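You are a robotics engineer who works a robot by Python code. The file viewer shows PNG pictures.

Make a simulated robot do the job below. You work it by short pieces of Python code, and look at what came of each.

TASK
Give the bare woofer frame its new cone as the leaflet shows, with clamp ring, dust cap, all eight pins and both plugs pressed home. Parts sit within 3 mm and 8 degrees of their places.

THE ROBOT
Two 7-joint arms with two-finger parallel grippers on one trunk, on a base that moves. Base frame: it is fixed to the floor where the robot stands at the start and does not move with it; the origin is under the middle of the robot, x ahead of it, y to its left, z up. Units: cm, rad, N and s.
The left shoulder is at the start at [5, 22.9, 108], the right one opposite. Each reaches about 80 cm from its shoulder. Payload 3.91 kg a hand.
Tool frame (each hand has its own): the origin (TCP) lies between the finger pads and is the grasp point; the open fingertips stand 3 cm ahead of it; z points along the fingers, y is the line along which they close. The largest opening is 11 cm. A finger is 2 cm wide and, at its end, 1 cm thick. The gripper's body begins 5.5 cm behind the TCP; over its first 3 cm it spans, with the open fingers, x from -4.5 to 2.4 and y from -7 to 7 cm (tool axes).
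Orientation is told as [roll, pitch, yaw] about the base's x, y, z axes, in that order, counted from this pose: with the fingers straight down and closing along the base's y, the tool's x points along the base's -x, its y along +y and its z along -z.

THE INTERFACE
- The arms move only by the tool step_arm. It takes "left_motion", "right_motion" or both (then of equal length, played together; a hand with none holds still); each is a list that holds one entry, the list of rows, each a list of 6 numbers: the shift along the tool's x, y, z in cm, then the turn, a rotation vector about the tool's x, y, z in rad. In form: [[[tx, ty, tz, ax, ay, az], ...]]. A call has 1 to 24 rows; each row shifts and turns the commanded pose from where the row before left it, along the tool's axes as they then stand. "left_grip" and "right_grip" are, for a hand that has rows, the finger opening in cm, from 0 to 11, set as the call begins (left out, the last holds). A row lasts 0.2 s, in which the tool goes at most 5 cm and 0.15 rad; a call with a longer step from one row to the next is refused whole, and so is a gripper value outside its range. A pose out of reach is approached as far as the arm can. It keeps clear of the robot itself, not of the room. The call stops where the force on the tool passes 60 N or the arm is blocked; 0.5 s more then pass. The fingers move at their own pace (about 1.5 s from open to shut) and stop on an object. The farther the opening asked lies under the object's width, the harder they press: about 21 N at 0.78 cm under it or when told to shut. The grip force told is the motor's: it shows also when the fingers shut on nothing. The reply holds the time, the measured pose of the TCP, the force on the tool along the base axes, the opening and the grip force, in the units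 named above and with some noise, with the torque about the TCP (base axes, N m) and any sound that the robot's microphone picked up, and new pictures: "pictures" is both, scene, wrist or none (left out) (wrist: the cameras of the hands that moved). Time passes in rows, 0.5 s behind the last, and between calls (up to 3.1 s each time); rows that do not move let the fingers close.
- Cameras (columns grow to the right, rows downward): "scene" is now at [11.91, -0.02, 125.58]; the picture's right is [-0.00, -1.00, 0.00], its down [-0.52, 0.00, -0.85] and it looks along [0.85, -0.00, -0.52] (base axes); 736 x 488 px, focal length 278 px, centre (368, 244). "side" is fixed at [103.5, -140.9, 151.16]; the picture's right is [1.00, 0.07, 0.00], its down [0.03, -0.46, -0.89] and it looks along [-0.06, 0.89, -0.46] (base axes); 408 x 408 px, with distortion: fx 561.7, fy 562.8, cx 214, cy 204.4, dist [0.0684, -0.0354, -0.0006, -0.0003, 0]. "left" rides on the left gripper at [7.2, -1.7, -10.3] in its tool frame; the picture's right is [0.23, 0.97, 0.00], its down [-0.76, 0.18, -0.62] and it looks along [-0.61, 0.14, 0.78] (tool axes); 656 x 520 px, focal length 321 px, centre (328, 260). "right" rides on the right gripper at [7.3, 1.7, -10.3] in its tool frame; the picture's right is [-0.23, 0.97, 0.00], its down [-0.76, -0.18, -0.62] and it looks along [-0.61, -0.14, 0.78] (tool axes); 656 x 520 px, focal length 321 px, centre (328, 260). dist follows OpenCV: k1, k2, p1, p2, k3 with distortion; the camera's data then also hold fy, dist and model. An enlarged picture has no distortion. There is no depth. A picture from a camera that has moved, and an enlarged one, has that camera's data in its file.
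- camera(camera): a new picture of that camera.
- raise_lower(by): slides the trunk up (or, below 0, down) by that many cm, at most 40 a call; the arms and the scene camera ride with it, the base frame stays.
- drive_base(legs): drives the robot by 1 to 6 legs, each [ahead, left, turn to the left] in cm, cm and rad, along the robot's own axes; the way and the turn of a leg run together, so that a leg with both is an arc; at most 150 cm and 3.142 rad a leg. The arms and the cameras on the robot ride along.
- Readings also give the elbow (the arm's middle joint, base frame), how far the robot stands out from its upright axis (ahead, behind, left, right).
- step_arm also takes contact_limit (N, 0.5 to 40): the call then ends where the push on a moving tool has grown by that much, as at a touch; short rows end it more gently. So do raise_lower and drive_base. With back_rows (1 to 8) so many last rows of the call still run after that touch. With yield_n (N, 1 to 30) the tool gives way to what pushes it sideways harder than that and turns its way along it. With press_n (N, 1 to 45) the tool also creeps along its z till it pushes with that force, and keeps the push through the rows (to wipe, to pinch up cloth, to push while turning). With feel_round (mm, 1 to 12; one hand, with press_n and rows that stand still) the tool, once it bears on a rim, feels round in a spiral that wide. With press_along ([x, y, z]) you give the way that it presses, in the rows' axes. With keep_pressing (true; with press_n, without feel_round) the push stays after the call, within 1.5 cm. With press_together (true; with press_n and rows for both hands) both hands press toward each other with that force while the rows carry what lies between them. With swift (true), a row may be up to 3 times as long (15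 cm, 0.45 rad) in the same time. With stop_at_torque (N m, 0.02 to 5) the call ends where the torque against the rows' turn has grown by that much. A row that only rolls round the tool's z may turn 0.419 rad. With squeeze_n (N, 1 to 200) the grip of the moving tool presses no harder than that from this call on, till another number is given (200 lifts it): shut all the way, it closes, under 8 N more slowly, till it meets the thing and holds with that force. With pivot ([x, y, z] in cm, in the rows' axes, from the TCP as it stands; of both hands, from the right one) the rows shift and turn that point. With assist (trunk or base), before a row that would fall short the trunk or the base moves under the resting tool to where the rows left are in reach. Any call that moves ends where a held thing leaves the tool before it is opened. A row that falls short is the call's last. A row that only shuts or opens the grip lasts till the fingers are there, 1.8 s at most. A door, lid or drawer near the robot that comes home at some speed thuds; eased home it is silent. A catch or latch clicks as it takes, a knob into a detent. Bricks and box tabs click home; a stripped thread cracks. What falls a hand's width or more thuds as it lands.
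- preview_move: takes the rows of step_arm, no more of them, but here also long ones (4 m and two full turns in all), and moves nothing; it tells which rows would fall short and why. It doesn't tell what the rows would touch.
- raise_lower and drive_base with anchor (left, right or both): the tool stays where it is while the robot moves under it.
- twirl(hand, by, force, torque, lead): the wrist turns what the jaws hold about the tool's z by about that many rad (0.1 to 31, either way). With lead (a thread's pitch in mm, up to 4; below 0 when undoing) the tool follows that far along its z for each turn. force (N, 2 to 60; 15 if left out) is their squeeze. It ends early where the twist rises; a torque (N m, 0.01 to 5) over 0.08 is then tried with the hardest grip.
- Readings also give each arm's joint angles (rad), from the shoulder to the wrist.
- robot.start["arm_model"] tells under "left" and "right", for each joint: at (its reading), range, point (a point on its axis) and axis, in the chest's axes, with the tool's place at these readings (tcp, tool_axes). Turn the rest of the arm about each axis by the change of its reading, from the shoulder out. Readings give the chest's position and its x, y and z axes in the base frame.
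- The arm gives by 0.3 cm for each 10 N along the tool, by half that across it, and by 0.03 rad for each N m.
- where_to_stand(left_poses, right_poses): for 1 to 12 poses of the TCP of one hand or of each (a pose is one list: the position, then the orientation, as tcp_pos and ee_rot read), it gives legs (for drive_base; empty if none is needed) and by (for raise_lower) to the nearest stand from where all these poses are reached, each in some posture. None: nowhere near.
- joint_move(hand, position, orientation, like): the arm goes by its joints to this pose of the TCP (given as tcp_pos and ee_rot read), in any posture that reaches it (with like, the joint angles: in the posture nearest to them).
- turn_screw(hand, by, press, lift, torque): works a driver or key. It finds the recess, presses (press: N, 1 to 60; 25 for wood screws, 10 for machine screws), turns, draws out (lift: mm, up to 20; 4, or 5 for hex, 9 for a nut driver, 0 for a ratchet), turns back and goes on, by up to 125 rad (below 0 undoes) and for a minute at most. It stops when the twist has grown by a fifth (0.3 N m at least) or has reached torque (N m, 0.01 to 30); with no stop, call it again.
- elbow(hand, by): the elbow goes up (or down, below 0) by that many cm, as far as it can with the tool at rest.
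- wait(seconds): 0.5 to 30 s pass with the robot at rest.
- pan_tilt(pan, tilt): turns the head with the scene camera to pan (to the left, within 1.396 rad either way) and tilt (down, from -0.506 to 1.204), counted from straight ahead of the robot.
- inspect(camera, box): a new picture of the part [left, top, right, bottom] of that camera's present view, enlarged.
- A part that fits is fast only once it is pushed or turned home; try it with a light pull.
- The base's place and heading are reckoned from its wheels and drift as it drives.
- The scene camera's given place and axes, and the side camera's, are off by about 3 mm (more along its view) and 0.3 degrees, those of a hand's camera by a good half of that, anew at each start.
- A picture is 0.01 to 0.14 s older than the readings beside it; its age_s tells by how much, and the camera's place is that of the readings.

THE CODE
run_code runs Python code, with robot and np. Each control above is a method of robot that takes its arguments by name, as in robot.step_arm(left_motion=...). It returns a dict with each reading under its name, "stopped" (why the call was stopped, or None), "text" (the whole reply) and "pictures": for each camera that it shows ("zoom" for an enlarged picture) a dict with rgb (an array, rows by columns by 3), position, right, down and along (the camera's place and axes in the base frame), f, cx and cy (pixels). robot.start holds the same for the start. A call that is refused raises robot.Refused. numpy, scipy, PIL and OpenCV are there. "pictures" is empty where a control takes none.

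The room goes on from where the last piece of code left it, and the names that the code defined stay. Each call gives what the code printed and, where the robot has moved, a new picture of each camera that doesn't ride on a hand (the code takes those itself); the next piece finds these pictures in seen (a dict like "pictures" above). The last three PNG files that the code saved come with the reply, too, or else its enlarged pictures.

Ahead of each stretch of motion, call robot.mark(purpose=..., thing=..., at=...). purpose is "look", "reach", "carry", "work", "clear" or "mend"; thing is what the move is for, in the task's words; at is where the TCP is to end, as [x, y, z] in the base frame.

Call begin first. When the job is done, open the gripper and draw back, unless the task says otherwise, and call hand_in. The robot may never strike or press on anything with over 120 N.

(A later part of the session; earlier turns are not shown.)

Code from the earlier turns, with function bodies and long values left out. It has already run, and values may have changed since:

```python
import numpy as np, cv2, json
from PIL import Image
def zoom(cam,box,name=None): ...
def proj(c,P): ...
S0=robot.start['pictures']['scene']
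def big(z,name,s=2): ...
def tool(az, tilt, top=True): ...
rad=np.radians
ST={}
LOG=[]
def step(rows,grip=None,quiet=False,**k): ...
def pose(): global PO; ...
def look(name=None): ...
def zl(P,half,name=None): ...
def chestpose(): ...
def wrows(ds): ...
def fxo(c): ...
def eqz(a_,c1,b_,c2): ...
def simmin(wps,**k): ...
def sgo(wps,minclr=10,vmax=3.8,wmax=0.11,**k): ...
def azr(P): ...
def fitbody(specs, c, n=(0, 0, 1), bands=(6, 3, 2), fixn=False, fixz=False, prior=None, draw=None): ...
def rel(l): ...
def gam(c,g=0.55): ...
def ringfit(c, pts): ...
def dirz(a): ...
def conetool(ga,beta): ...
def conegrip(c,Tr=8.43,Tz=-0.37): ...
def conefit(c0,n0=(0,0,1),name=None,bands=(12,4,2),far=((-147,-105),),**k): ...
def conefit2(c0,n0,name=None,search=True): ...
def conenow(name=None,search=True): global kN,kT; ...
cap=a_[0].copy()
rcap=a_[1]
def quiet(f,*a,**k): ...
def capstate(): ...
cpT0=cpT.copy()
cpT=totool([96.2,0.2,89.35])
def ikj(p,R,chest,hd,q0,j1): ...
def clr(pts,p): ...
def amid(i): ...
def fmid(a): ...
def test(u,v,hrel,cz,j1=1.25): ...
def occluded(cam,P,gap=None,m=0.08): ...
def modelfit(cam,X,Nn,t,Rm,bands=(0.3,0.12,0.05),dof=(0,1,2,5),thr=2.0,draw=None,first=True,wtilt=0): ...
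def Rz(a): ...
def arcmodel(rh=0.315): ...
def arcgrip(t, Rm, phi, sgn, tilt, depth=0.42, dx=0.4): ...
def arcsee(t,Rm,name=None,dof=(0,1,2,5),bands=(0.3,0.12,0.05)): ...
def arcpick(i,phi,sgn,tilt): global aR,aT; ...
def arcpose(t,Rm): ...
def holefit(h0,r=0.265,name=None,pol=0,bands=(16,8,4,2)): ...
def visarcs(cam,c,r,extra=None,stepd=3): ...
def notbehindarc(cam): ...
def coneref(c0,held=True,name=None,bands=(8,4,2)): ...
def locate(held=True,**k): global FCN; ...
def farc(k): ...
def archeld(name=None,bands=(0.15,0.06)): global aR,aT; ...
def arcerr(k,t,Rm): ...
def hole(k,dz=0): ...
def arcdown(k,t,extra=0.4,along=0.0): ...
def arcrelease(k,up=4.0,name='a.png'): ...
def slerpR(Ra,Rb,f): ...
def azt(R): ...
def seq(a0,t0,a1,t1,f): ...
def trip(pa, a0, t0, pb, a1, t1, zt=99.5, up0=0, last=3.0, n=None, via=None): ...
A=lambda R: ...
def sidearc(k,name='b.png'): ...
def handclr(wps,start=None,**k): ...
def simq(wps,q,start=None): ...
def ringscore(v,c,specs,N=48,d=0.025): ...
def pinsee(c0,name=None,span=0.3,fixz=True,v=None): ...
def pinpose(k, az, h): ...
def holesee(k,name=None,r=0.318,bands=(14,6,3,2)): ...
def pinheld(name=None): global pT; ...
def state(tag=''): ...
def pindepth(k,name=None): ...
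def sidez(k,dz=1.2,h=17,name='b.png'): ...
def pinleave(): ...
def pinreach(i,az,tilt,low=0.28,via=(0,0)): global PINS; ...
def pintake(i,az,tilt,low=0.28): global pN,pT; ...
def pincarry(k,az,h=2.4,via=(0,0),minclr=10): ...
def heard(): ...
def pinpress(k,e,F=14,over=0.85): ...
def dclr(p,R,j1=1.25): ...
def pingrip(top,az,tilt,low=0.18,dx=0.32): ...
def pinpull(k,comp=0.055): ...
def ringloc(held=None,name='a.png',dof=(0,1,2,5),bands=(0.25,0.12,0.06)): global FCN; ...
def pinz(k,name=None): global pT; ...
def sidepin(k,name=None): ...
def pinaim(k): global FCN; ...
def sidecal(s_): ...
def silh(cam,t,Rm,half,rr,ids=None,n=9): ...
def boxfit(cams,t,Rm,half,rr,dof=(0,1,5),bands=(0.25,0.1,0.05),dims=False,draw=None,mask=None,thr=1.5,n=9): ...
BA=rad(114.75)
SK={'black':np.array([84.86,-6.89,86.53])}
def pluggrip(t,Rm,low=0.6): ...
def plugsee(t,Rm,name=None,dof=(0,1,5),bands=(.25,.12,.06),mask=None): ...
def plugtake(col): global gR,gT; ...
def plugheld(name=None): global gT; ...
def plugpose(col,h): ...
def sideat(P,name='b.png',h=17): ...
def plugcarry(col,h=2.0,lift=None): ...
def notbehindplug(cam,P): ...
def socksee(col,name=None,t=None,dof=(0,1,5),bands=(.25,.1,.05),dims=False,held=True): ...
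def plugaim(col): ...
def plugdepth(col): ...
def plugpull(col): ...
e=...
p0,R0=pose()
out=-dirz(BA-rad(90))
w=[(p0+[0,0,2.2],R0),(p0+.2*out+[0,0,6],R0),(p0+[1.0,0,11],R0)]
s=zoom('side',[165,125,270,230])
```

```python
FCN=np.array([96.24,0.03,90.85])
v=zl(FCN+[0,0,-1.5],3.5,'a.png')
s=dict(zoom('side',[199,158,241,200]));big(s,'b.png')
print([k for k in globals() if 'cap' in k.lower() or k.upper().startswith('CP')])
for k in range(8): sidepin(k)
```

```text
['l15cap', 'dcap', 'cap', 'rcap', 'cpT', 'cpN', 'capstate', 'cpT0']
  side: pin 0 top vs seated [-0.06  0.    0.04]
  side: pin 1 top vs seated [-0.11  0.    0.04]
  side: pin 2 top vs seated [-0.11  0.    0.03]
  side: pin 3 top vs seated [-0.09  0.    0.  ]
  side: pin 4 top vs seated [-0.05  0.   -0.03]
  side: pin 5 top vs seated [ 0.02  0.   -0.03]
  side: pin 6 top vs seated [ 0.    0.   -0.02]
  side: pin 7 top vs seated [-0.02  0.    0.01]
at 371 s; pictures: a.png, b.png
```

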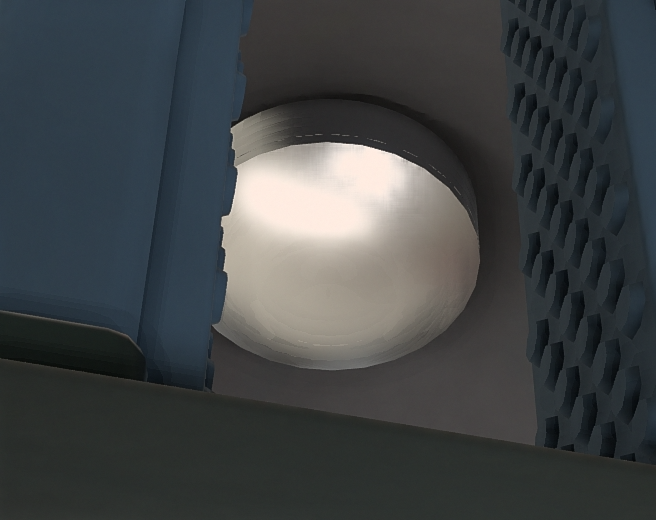

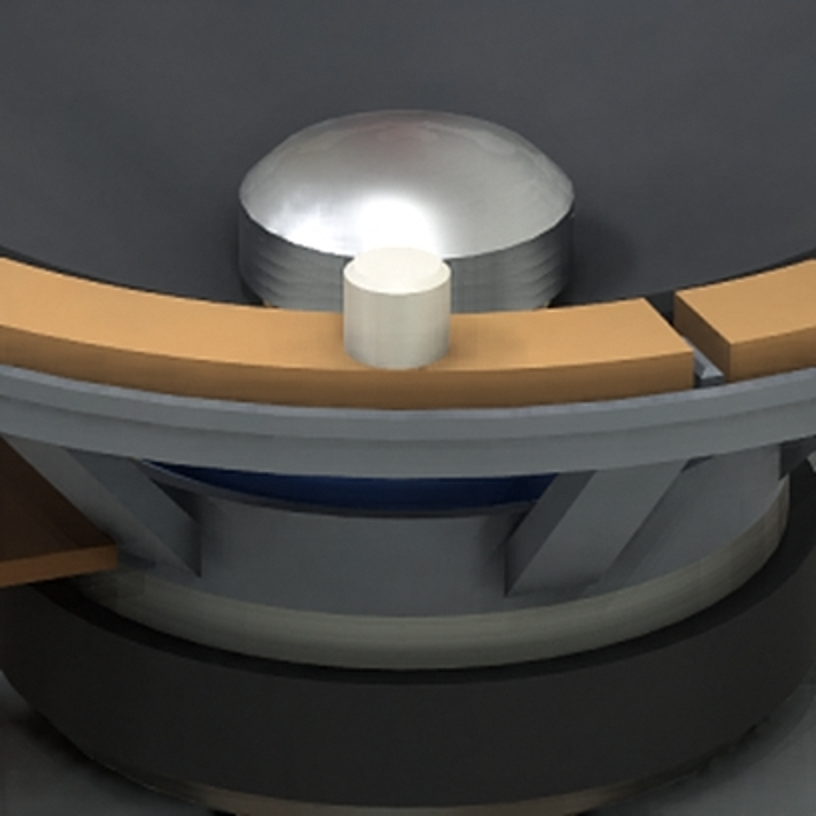

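```python
print(cap,rcap,cpT,cpT0)
idx=[i for i,l in enumerate(LOG) if 'snap' in l['text']];print(idx)
for l in LOG[idx[1]-4:idx[1]+5]: print(l['time'],l['left_tcp_pos'],l['left_contact_force'],l['left_finger_gap'],(l['stopped'] or '')[:20],'SNAP' if 'snap' in l['text'] else '')
v=zl(FCN+[0,0,-1.5],3.5);locate(held=False) if False else None
c0=np.array([96.24,0.03,89.4])
ar=visarcs(v,c0,rcap)
print(fitbody([(v,rcap,0,dict(arcs=ar,N=120))],c0,bands=(25,10,4,2),fixn=True,draw='a.png'))
```

```text
[ 96.49127326 -47.77587389  83.55      ] 2.3633586636322668 [-0.46500764  0.09591305  2.62989769] [-0.361 -0.016  2.248]
[21, 48, 97, 106, 115, 124, 133, 143, 152, 161, 171, 180]
114.5 [96.11, -47.54, 85.94] [-0.3, 0.1, 0.3] 4.6  
118.6 [93.09, -1.97, 95.31] [-0.5, 0.4, 0.6] 4.6  
119.8 [95.77, -0.04, 93.35] [0.1, 0.0, 0.0] 4.6  
122.9 [95.85, -0.08, 91.86] [-0.6, 0.7, 3.5] 4.6 stopped in row 12 (l 
125.2 [95.68, -0.14, 91.51] [-2.4, 0.2, 14.7] 4.65  SNAP
125.7 [95.68, -0.13, 91.51] [-0.8, -0.8, 6.9] 4.6  
127.0 [95.88, -0.06, 91.74] [-1.2, 0.0, 0.4] 4.6  
127.5 [95.76, -0.06, 91.65] [1.0, -0.2, -0.8] 4.6  
128.7 [95.74, -0.11, 92.04] [-0.6, -0.7, 0.5] 5.31  
  body [96.272  0.049 89.316] normal [0. 0. 1.] n [20] med 0.0025
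(array([96.27244237,  0.04947446, 89.31551105]), array([0., 0., 1.]))
at 371 s; pictures: a.png
```

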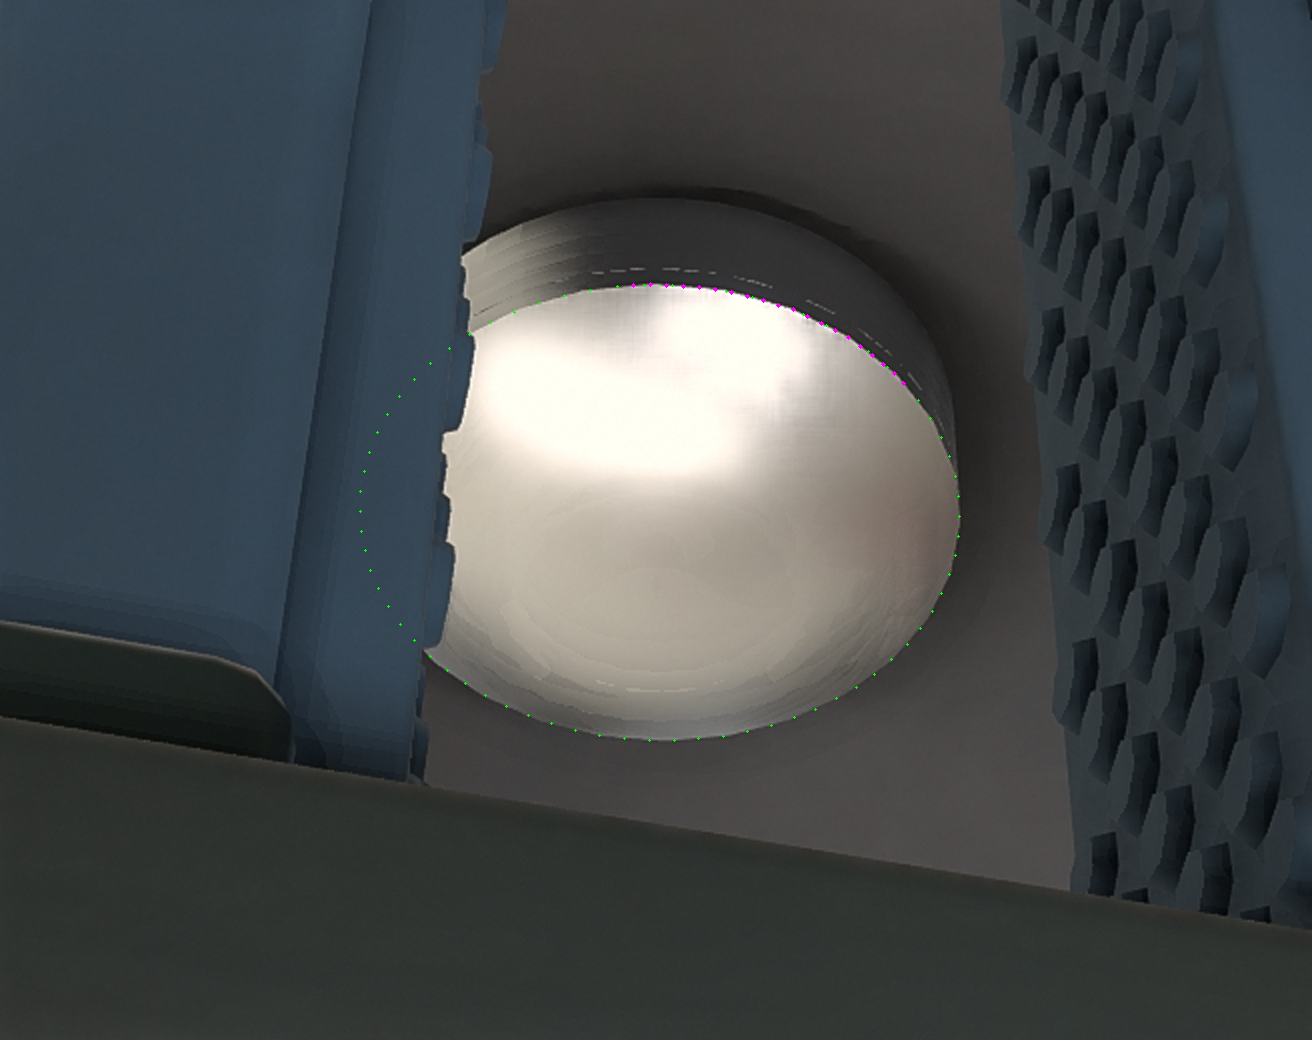

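```python
p0,R0=pose();end=np.array([87.,-40.,105.]);Re=tool(rad(-115),0)
robot.mark(purpose='clear',thing='woofer',at=list(end))
w=[(np.array([87.5,-18,104.]),seq(A(R0),0,rad(-115),0,.4)),(end,Re)];assert handclr(w)>7
sgo(w,grip=9,vmax=3.8)
s=zoom('side',[165,125,270,230]);big(s,'b.png')
sc_=robot.camera(camera='scene')['pictures']['scene'];q=proj(sc_,FCN)[0];zoom('scene',[q[0]-70,q[1]-46,q[0]+70,q[1]+46],'a.png')
a_=S0['rgb'] if S0['rgb'].shape==(408,408,3) else robot.start['pictures']['side']['rgb']
Image.fromarray(np.hstack([cv2.resize(robot.start['pictures']['side']['rgb'],(816,816)),cv2.resize(robot.camera(camera='side')['pictures']['side']['rgb'],(816,816))])).save('c.png')
```

```text
hand clearance: leaflet 9.1, drivers 21.7, deepest u 85.4
  sim err 0.00 clr 16.0 dmax 43.1 rows 11 q [ 1.4   1.17 -1.48  1.8  -1.65  1.52 -0.77]
t 373.2 stop None tcp [86.7, -40.08, 104.93] [-0.002, -0.004, 1.131] F [0.2, -0.8, -0.2] gap 9.04 0.0 
   q [1.36, 1.171, -1.429, 1.808, -1.665, 1.539, -0.763] elb [ 68.18 -34.43 125.04] chest [30.87, -42.99, 127.82]
   >> ["left joints allow a turn about the tool's z of: [2.094, -3.665]", 'stops so far: 1']
at 373 s; pictures: scene, side, b.png, a.png, c.png
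```

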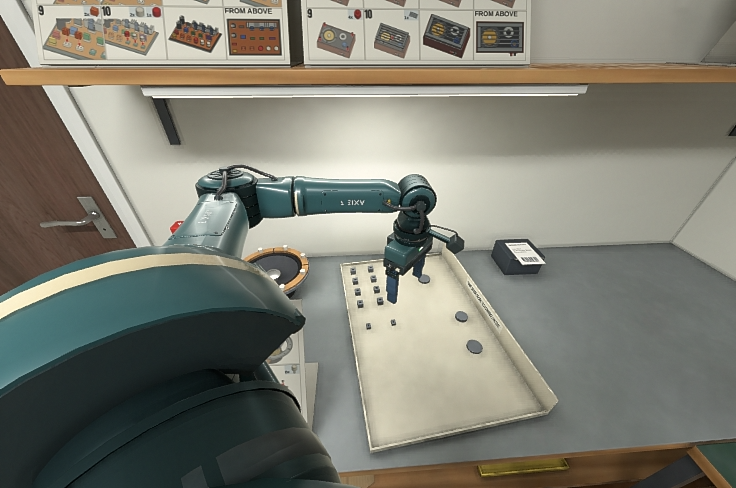

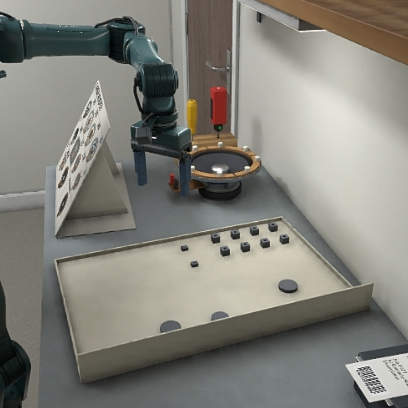

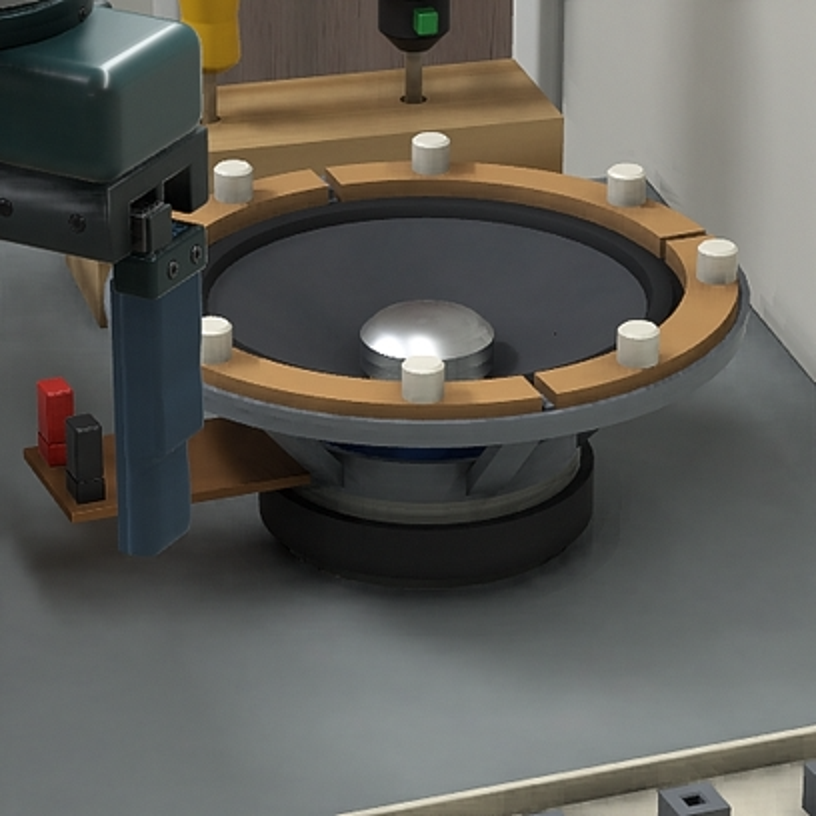

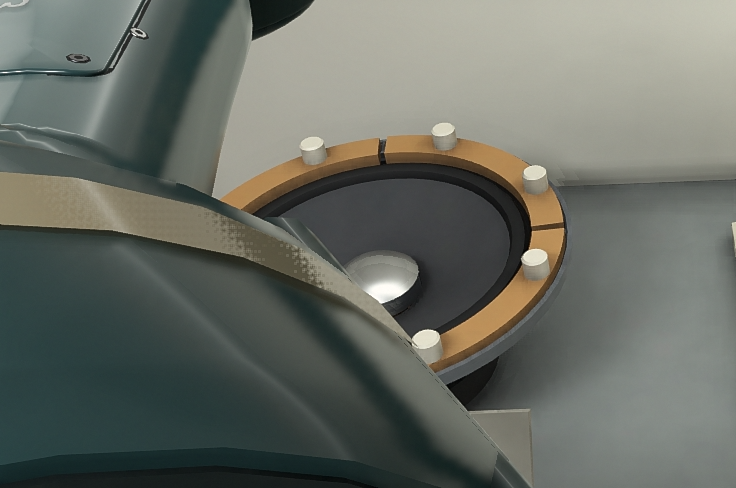

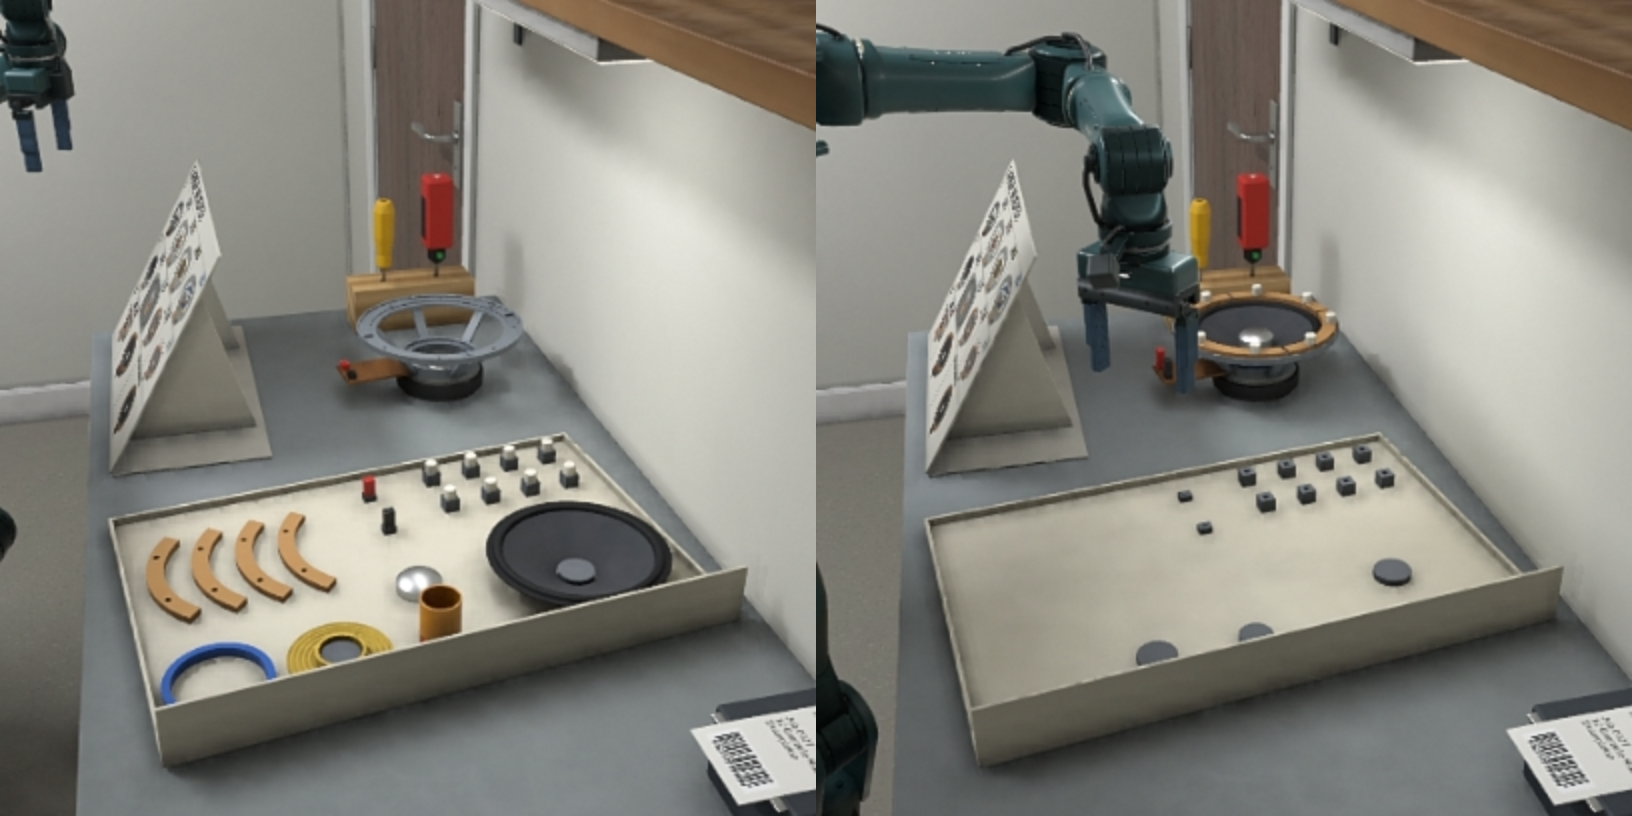

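Request:
hand_in()

```text
Handed in.
```

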